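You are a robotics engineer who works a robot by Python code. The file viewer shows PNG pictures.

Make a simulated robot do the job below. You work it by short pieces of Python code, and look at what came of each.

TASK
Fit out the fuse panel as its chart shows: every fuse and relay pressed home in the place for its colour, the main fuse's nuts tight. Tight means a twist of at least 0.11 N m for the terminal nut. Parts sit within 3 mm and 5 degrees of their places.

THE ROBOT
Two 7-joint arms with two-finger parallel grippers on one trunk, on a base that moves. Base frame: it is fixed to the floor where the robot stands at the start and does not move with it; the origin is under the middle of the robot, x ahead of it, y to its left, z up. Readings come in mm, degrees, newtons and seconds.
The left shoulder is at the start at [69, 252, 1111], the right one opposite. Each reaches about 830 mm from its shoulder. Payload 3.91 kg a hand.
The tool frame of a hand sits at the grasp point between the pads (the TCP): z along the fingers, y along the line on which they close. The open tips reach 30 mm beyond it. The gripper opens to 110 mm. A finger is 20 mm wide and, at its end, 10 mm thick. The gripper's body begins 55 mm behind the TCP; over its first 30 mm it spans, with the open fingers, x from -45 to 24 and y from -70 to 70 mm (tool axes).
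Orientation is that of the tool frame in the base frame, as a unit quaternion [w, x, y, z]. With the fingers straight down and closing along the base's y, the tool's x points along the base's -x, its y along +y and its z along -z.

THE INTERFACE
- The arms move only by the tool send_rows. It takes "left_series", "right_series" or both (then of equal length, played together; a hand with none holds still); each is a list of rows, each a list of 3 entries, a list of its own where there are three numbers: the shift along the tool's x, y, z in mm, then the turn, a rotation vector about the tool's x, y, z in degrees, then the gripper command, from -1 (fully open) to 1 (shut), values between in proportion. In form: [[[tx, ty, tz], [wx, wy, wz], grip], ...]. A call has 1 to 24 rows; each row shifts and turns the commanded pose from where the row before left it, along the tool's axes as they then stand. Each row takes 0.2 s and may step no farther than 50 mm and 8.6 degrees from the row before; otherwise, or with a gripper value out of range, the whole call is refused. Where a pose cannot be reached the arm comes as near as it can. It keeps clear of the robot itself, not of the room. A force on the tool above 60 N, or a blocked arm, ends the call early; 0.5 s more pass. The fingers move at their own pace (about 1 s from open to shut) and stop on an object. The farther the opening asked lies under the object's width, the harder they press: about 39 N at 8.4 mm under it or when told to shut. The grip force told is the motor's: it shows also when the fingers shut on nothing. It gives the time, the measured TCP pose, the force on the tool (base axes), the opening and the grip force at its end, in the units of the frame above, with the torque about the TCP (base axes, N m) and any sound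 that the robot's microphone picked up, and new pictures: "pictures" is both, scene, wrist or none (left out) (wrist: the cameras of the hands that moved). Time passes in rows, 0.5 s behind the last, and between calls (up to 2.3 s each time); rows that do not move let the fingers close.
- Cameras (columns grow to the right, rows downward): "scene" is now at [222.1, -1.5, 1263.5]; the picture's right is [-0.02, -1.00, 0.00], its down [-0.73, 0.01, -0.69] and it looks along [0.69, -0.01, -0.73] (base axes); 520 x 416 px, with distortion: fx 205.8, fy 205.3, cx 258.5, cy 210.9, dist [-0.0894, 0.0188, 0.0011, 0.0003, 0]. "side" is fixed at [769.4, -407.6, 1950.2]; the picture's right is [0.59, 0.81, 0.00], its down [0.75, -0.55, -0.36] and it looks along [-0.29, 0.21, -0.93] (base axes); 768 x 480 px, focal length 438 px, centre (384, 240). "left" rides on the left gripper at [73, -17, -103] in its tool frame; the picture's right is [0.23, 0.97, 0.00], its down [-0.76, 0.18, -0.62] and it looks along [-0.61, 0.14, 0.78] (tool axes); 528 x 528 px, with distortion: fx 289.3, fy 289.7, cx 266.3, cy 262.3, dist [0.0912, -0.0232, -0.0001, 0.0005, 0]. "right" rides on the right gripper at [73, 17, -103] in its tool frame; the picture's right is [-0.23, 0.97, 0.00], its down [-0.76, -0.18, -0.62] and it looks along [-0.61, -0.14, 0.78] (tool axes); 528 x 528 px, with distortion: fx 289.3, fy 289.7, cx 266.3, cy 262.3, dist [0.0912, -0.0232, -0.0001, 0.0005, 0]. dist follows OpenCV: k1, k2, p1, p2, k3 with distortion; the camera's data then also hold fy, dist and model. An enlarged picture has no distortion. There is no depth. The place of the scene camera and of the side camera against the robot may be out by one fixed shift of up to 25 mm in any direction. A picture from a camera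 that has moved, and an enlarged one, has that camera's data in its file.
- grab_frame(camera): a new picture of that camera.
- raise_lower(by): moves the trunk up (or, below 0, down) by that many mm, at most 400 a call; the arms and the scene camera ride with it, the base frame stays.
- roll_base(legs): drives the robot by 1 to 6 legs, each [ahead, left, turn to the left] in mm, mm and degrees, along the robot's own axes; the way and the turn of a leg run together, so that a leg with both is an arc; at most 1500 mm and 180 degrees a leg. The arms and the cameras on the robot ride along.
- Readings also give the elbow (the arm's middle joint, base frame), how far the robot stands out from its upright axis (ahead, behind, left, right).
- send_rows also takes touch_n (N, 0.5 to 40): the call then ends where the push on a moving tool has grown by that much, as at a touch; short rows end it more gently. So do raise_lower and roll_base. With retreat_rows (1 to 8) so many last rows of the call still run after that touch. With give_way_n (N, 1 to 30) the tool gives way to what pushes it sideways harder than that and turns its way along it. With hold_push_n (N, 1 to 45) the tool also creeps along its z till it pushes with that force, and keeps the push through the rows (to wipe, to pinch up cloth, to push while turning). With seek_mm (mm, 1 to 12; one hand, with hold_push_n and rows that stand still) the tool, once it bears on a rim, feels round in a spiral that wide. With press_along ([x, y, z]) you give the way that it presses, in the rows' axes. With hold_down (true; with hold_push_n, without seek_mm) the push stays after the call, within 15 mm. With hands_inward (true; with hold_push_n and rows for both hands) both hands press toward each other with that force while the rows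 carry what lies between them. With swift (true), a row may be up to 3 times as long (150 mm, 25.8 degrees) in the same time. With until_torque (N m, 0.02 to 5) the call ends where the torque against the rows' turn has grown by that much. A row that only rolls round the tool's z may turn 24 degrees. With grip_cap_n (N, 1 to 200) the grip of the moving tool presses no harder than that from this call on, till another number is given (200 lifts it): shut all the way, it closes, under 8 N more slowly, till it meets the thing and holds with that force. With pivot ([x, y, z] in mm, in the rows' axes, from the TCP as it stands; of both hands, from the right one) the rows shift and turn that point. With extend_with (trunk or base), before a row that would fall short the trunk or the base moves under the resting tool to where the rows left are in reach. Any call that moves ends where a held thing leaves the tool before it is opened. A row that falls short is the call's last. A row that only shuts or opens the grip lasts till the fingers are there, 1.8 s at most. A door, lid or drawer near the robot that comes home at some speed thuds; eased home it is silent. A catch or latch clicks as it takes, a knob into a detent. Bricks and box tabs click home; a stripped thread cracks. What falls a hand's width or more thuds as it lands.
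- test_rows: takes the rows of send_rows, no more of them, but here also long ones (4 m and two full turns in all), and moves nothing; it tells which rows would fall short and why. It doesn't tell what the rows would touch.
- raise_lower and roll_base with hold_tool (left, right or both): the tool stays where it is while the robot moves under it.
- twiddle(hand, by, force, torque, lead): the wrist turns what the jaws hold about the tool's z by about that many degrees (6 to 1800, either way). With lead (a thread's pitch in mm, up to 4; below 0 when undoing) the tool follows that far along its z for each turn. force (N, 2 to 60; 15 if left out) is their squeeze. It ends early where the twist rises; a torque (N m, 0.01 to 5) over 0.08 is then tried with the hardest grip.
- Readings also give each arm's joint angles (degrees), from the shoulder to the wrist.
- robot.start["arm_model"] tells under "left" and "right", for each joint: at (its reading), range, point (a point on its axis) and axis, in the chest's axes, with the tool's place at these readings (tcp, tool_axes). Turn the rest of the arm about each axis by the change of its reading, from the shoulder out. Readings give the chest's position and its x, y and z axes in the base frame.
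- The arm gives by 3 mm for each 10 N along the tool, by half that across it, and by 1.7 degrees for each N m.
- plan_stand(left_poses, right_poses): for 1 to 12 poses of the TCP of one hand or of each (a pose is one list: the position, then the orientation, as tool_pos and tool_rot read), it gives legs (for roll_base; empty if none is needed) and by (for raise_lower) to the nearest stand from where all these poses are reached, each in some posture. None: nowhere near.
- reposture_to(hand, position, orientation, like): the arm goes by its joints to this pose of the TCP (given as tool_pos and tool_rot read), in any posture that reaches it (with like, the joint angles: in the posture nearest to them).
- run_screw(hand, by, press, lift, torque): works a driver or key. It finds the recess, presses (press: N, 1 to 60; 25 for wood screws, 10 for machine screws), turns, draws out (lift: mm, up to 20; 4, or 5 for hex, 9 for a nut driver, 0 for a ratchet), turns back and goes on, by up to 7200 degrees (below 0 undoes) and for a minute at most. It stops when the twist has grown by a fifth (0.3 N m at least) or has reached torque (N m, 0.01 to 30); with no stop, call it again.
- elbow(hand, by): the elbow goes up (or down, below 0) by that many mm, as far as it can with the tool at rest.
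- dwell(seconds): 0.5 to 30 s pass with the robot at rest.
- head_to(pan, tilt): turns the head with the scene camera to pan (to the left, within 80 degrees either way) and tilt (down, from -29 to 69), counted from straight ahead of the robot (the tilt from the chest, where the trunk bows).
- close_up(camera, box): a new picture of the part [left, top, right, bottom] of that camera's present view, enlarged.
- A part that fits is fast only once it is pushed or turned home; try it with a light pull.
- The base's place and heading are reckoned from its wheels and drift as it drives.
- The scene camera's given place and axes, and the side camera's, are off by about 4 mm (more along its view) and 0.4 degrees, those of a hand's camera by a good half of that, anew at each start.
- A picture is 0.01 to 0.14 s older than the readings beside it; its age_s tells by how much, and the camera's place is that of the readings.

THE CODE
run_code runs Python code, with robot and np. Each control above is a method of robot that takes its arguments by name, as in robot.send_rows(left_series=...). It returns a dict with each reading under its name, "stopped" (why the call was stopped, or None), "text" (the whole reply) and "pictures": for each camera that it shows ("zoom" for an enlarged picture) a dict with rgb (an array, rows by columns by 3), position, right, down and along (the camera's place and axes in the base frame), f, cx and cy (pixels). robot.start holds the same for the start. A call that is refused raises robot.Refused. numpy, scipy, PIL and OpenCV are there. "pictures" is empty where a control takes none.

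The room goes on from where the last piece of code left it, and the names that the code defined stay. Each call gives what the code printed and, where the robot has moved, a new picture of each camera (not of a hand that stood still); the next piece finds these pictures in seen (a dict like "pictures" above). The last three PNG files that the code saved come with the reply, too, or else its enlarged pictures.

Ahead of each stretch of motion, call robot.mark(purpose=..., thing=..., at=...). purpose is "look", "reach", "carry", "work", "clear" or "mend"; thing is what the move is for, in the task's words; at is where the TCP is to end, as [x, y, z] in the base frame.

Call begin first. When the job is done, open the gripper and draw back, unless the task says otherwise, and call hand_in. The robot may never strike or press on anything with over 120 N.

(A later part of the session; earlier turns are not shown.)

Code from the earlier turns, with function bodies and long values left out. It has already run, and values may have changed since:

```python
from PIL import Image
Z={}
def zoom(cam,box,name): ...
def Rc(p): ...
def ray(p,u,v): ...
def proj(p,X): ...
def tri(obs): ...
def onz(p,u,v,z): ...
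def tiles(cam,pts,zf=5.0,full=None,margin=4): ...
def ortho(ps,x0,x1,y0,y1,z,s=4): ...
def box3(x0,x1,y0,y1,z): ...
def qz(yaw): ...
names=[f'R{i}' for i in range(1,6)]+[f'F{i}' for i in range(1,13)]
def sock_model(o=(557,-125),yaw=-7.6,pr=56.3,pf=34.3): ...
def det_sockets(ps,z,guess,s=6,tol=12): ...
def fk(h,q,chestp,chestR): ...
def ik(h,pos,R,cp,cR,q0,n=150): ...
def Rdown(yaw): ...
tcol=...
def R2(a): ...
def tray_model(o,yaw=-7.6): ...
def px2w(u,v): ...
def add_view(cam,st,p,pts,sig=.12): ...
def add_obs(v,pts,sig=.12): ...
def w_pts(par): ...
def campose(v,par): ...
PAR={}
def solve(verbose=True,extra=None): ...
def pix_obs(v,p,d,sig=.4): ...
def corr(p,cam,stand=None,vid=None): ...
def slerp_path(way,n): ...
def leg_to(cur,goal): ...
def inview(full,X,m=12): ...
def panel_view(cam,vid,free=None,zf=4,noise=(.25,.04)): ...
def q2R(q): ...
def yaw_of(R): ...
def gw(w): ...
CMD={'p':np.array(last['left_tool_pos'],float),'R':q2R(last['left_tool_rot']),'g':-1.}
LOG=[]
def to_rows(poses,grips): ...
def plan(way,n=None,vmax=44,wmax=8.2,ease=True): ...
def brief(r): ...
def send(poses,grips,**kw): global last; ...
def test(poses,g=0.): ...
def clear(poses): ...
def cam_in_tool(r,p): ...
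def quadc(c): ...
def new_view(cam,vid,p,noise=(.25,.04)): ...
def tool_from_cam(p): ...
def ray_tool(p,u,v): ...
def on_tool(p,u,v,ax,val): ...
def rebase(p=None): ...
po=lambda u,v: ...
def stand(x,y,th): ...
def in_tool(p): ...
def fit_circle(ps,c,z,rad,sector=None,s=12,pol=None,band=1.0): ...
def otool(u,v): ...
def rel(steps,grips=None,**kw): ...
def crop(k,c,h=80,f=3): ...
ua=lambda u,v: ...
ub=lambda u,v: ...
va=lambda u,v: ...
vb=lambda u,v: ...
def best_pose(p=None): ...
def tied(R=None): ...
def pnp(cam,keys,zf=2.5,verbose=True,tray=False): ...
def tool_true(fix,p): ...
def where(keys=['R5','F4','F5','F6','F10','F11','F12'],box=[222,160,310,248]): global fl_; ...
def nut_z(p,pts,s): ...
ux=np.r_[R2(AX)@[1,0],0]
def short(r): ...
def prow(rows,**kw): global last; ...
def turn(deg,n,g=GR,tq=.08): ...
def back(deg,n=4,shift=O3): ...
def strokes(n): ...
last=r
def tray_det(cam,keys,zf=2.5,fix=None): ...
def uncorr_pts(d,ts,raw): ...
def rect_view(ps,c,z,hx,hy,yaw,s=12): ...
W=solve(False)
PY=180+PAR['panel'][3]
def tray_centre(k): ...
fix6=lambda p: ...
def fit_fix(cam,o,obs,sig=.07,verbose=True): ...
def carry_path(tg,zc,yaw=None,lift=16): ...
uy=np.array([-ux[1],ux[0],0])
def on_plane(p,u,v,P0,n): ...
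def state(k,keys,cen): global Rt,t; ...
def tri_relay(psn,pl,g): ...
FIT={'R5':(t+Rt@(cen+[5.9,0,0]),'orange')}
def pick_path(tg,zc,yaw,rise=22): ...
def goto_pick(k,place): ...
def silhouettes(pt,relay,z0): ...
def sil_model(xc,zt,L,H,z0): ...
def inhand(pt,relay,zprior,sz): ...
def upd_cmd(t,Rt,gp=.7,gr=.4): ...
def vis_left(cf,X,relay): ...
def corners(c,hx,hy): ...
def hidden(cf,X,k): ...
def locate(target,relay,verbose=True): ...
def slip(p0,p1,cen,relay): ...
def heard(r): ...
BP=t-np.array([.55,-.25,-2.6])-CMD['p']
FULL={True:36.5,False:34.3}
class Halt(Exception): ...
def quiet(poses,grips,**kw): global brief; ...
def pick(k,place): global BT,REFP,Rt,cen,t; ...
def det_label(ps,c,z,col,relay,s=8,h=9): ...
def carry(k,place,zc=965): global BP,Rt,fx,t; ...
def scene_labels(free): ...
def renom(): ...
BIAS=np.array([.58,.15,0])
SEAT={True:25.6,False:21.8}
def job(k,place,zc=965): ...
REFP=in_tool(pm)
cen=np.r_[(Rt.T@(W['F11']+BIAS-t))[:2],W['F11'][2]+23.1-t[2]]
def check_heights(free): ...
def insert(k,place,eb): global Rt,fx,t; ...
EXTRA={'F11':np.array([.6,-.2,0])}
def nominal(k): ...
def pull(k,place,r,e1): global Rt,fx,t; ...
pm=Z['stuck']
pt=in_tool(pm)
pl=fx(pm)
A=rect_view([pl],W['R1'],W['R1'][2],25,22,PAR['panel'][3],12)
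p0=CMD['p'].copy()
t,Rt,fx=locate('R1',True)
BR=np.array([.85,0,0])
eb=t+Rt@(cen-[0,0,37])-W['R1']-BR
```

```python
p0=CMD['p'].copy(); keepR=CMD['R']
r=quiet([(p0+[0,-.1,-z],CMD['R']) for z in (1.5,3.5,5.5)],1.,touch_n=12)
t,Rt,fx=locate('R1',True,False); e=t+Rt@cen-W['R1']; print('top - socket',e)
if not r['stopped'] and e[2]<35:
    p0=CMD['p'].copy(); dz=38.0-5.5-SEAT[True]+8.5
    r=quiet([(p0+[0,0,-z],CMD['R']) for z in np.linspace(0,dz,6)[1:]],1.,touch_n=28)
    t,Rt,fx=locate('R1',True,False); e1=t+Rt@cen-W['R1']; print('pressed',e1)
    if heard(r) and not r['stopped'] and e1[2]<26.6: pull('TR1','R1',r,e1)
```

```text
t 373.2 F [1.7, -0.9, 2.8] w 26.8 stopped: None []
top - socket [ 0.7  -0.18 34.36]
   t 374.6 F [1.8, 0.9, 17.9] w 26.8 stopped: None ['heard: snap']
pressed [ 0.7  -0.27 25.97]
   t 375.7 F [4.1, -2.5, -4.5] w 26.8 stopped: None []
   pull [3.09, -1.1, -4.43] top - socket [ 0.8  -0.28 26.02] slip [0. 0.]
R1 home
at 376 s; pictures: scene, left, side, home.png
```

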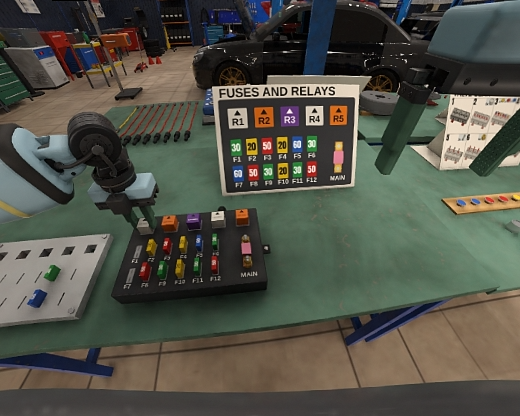

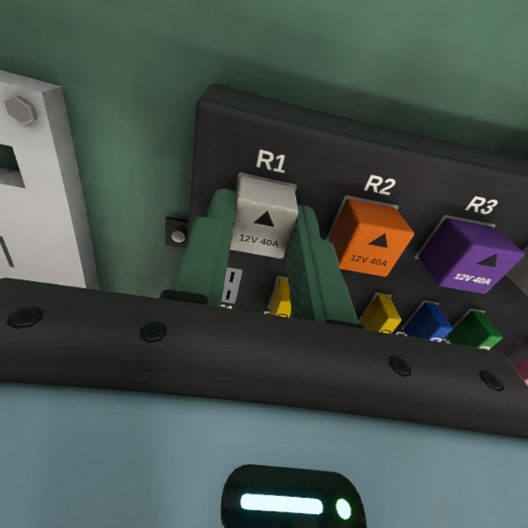

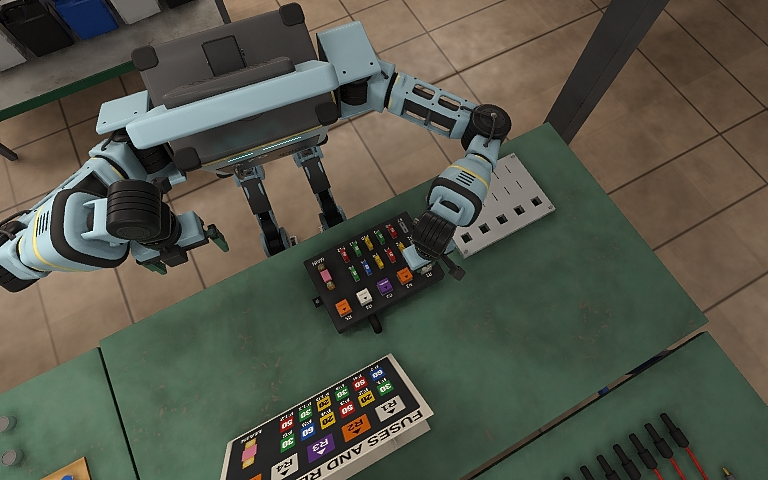

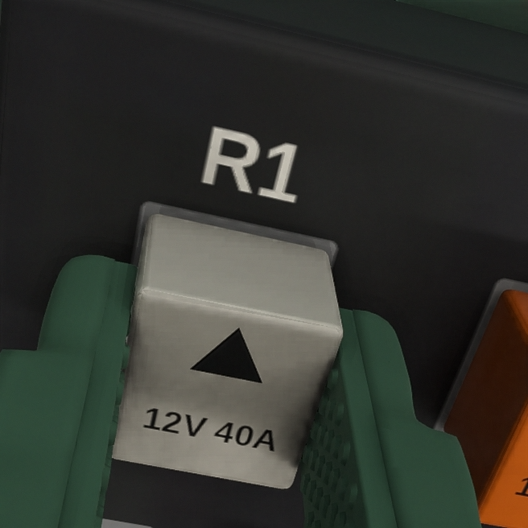

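```python
def job2(k,place):
    global t,Rt,fx
    print('==',place,tcol[k],k); pick(k,place); eb=carry(k,place,965)
    if np.abs(eb[:2]).max()>.5:
        p0=CMD['p'].copy(); d=-eb[:2]*.85; dz=max(eb[2]-2.6,.5)
        quiet([(p0+[d[0],d[1],-dz*.5],CMD['R']),(p0+[d[0],d[1],-dz],CMD['R'])],1.)
        t,Rt,fx=locate(place,False); eb=t+Rt@(cen-[0,0,FULL[False]])-W[place]-BIAS; print('   blades - slots',eb)
        if np.abs(eb[:2]).max()>1.2 or eb[2]<.8: raise Halt('line-up')
    d=-eb[:2]*.7; dz=eb[2]+FULL[False]-SEAT[False]
    robot.mark(purpose='work',thing=f"fuse ({tcol[k]}) into {place}",at=[t[0]+d[0],t[1]+d[1],t[2]-dz])
    zs=[eb[2]*.4,eb[2]+.7,eb[2]+3]+list(np.linspace(eb[2]+3,dz+8.5,6)[1:]); p0=CMD['p'].copy()
    r=quiet([(p0+[d[0],d[1],-z],CMD['R']) for z in zs],1.,touch_n=28)
    t,Rt,fx=locate(place,False,False); e1=t+Rt@cen-W[place]; print('   pressed: top - socket',e1)
    if r['stopped'] or not heard(r) or abs(e1[2]-SEAT[False])>1.: zoom('left',[205,110,345,270],'stuck'); raise Halt('press')
    pull(k,place,r,e1)
job2('TM1','F1')
```

```text
== F1 green TM1
   t 380.1 F [0.4, 1.6, -0.2] w 7.7 stopped: None []
   in hand: silhouettes alone [  1.13 -13.65] with prior -12.92 [  1.34 -13.31]
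   arrival error [ 0.08  0.15 -2.08]
   t 382.6 F [0.2, 0.0, -0.2] w 7.7 stopped: None []
   left pnp [ 0.8   0.86 -0.07 -0.06  0.06 -0.14] {'F12p': 0.07, 'F11p': 0.11, 'F4p': 0.18, 'F10p': 0.29, 'F3p': 0.09, 'R2p': 0.09, 'R1p': 0.06}
   blades - slots [-0.34 -0.41  3.38] yaw -0.01 tilt [0.18 0.12] slip [0. 0.] 0.98
   t 384.5 F [2.6, 1.7, 18.7] w 7.7 stopped: None ['heard: snap']
   pressed: top - socket [ 0.98  0.35 22.62]
   t 385.5 F [4.0, -1.0, -1.9] w 7.7 stopped: None []
   pull [2.86, -0.36, -2.12] top - socket [ 1.09  0.39 22.73] slip [0. 0.]
F1 home
at 386 s; pictures: scene, left, side, pick.png, hover.png, home.png
```

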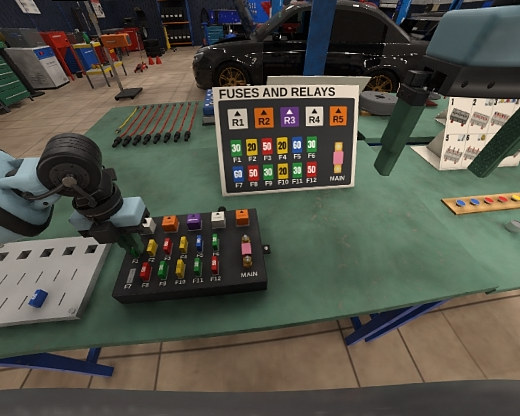

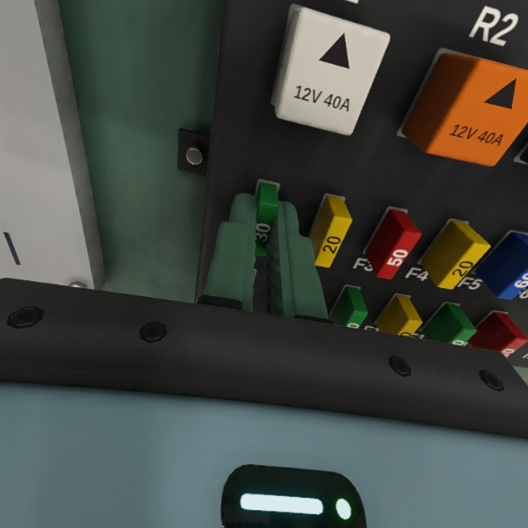

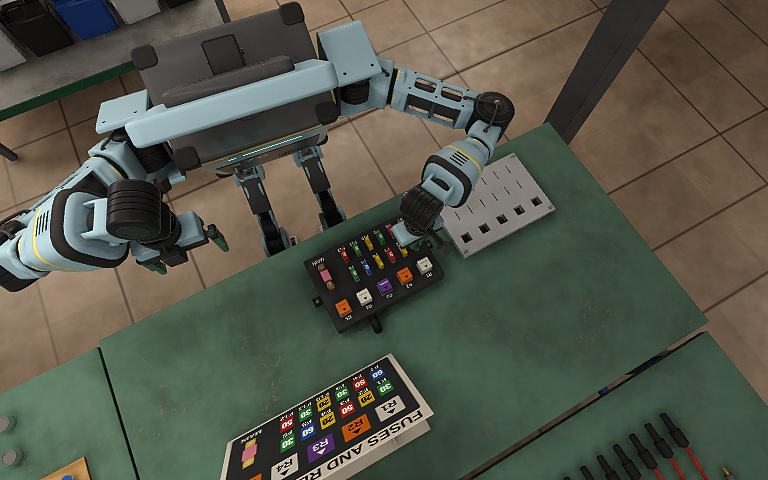

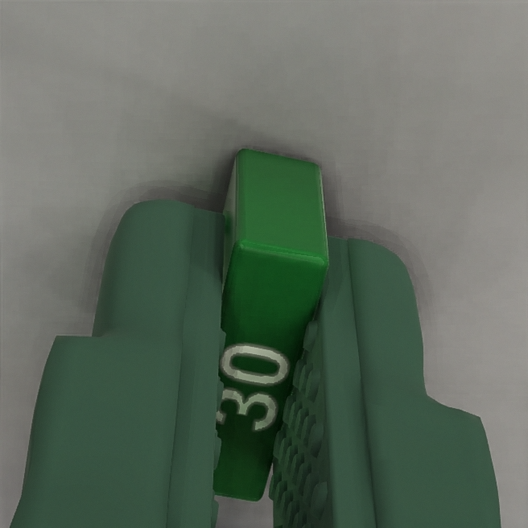

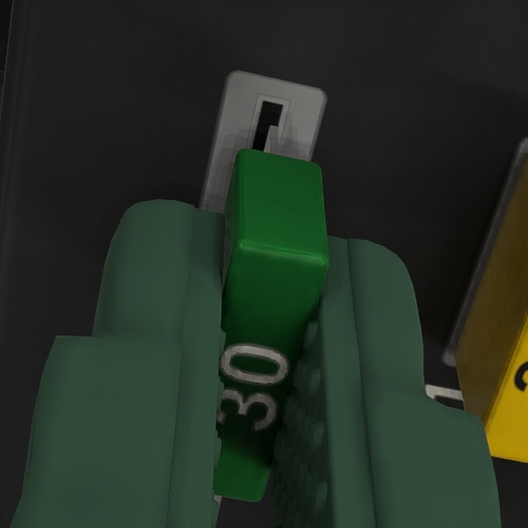

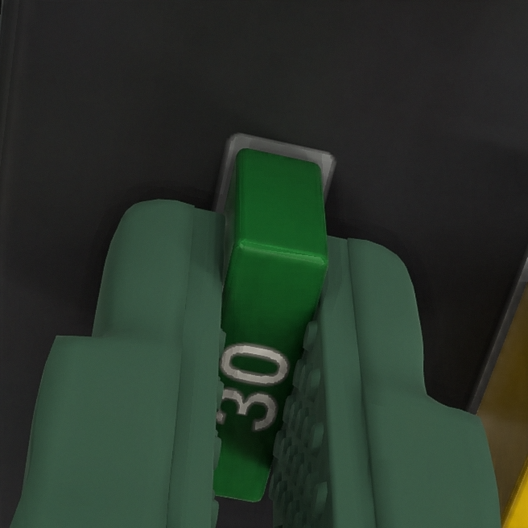

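```python
job2('TN1','F7')
```

```text
== F7 blue TN1
   t 389.3 F [-0.1, 0.9, 1.1] w 7.7 stopped: None []
   in hand: silhouettes alone [  1.77 -14.9 ] with prior -14.78 [  1.81 -14.84]
   arrival error [-0.29 -0.19 -0.22]
   t 391.7 F [-0.3, 0.5, -0.2] w 7.7 stopped: None []
   left pnp [ 0.36 -0.51  1.18  0.   -0.01  0.07] {'F10p': 0.07, 'F3p': 0.1, 'F9p': 0.5, 'F2p': 0.08, 'F1p': 0.03}
   blades - slots [-0.95 -0.32  5.11] yaw 0.09 tilt [-0.13  0.07] slip [0.   0.06] 0.97
   t 392.4 F [0.8, -0.1, -0.5] w 7.7 stopped: None []
   left pnp [ 0.47  0.56  0.89  0.03 -0.01  0.1 ] {'F10p': 0.07, 'F3p': 0.1, 'F9p': 0.5, 'F2p': 0.08, 'F1p': 0.02}
   blades - slots [ 0.02 -0.38  3.  ]
   t 394.3 F [-1.1, -1.0, 22.7] w 7.7 stopped: None ['heard: snap']
   pressed: top - socket [ 0.66  0.22 22.14]
   t 395.4 F [0.4, -3.9, -5.5] w 7.7 stopped: None []
   pull [-0.05, -3.21, -5.28] top - socket [ 0.81  0.21 22.14] slip [0.   0.06]
F7 home
at 395 s; pictures: scene, left, side, pick.png, hover.png, home.png
```

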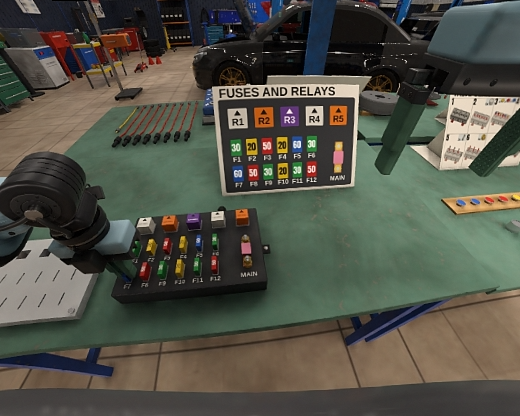

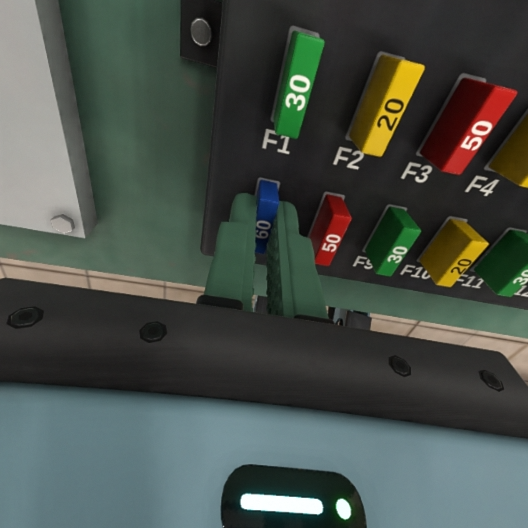

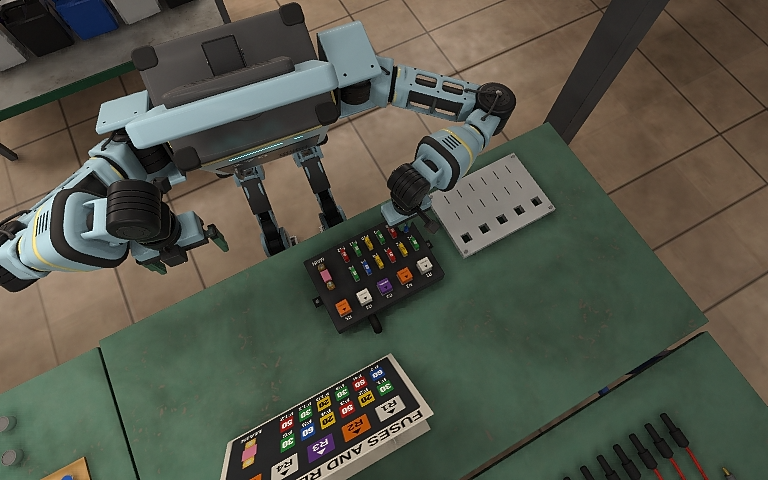

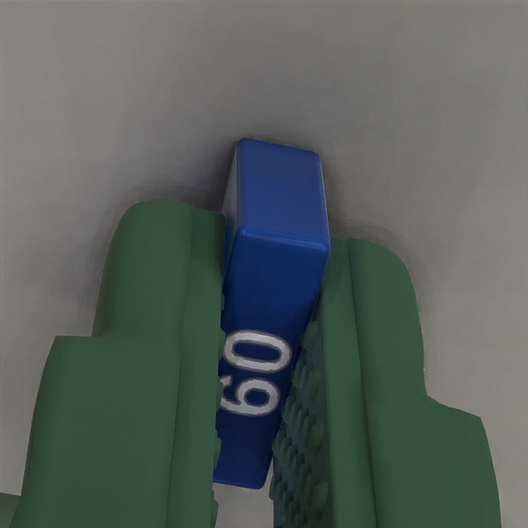

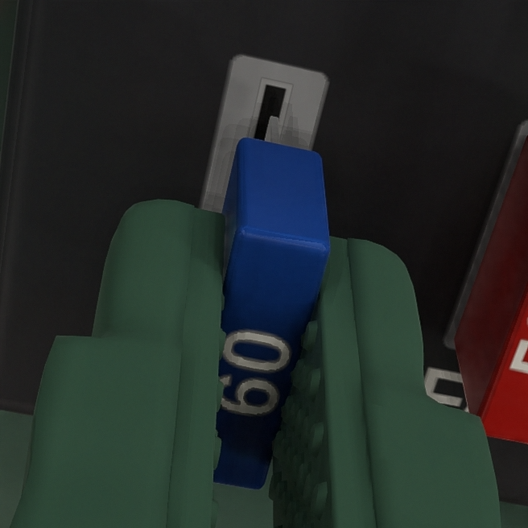

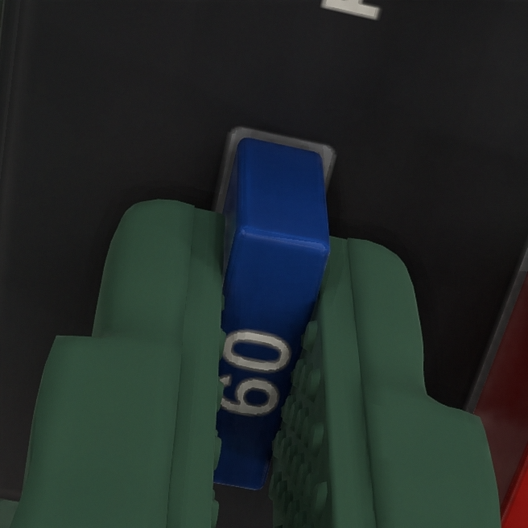

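```python
p0=CMD['p'].copy(); tg=np.array([520,10,1050.])
robot.mark(purpose='clear',thing='fuse panel',at=tg.tolist())
head=[(p0,CMD['R']),(p0+[0,0,8],CMD['R']),(p0+[0,0,22],CMD['R'])]
keep=dict(CMD); CMD['p']=head[-1][0]; rest=plan([((p0[0]+8,p0[1]+10,985),PY),(tg,PY)]); CMD.update(keep)
gs=[gw(18)]*5+list(np.linspace(gw(40),-1,len(rest)-2))
r=send(head+rest,gs)
zoom('scene',[105,195,280,310],'a'); zoom('side',[295,205,450,340],'b')
```

```text
t 398.3 stopped None | pos [ 520.7   11.5 1049.2] cmd [ 520.   10. 1050.] yaw 171.7 z [-0.002, 0.0] F [-0.6, 0.0, -0.3] M [-0.02, -0.03, -0.02] w 110.0 gf 0.0
   >> left joints allow a turn about the tool's z of: [220.0, -120.0]
at 398 s; pictures: scene, left, side, a.png, b.png
```

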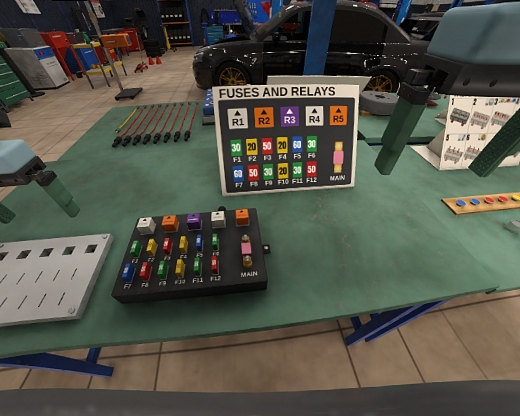

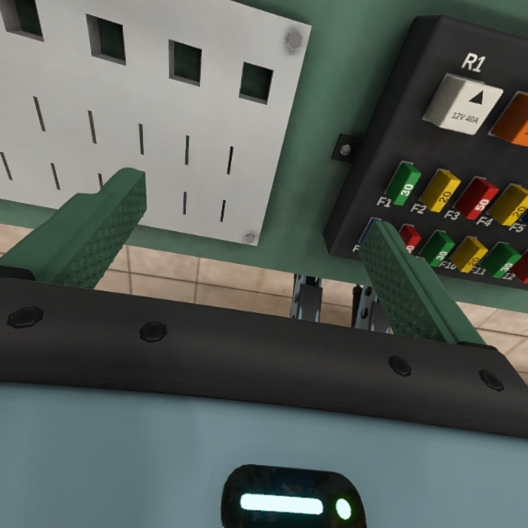

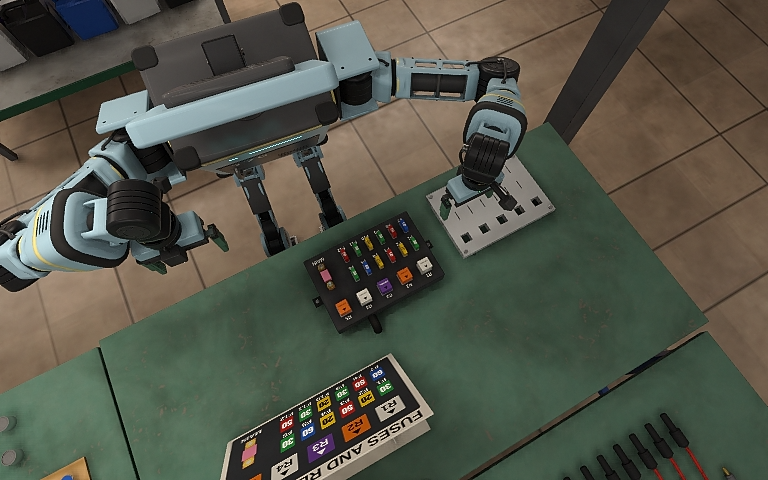

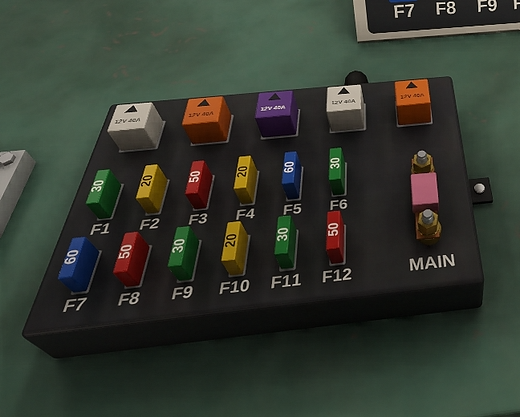

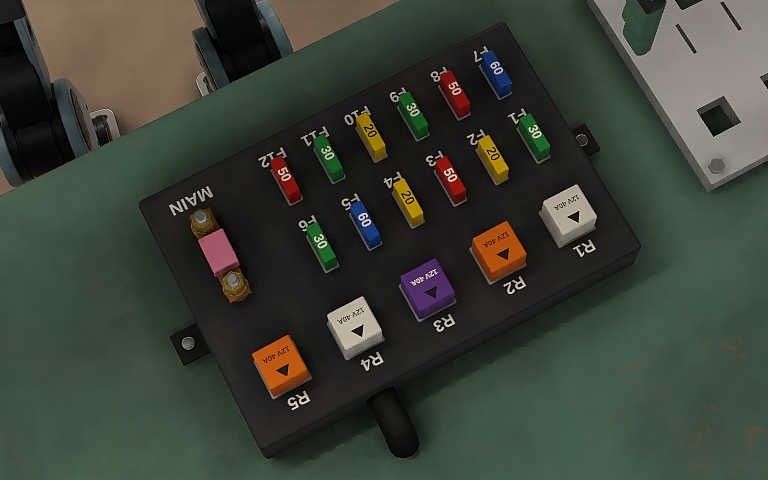

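```python
ks=names; allp=np.vstack([corners(FIT[k][0],16,14) for k in ks])
tsc=[corr(p,'scene') for p in tiles('scene',allp,6)]
raw=tiles('side',allp+[-3,2,0],6,margin=8); tsd=[corr(p,'side',0,'side0') for p in raw]
res={}
for k in ks:
    a=det_label(tsc,FIT[k][0],FIT[k][0][2],FIT[k][1],k[0]=='R'); b=det_label(tsd,FIT[k][0],FIT[k][0][2],FIT[k][1],k[0]=='R')
    if a is None or b is None: print(k,'missing',a,b); continue
    X,e=tri([(tsc[0],*proj(tsc[0],a[0])[0]),(tsd[0],*proj(tsd[0],b[0])[0])]); res[k]=X-FIT[k][0]+EXTRA.get(k,0)
m=np.median(list(res.values()),0); print('median',m)
for k in res: print(k,FIT[k][1],res[k]-m)
Image.fromarray(rect_view(tsd,(W['F3']+W['F4'])/2+5*ux-25*uy,W['F1'][2]+22,105,150,PAR['panel'][3],3)).save('a.png')
zoom('scene',[112,232,172,292],'b'); zoom('right',[430,60,518,148],'c')
```

```text
median [-0.04 -0.19 -0.19]
R1 white [-0.49 -0.04  0.43]
R2 orange [-0.35  0.05  0.28]
R3 purple [-0.3   0.06  0.19]
R4 white [-0.29  0.07  0.2 ]
R5 orange [-0.38  0.04  0.29]
F1 green [ 0.05 -0.13  0.04]
F2 yellow [ 0.07 -0.17 -0.09]
F3 red [-0.18 -0.04  0.  ]
F4 yellow [ 0.04 -0.1  -0.12]
F5 blue [ 0.    0.   -0.03]
F6 green [-0.01  0.13  0.06]
F7 blue [ 0.14 -0.02 -0.04]
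F8 red [0.13 0.   0.  ]
F9 green [ 0.52 -0.05 -0.07]
F10 yellow [-0.19  0.05 -0.18]
F11 green [ 0.71 -0.18 -0.09]
F12 red [ 0.21  0.07 -0.2 ]
at 398 s; pictures: a.png, b.png, c.png
```

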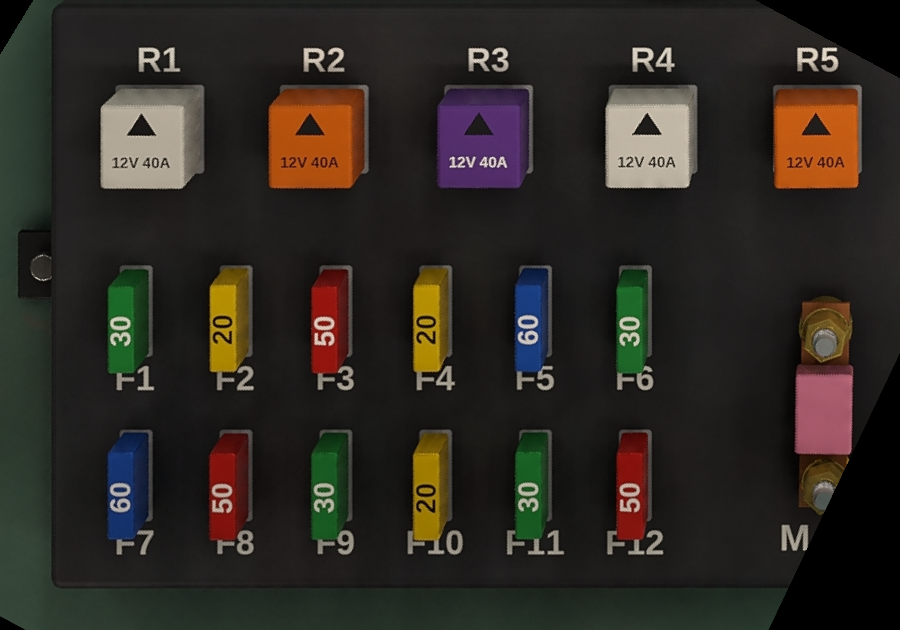

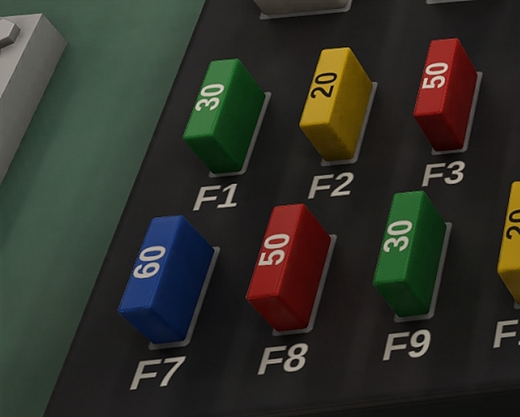

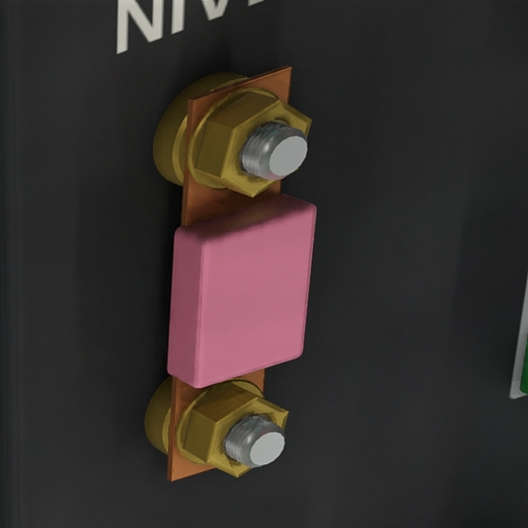

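Request:
hand_in()

```text
Handed in.
```

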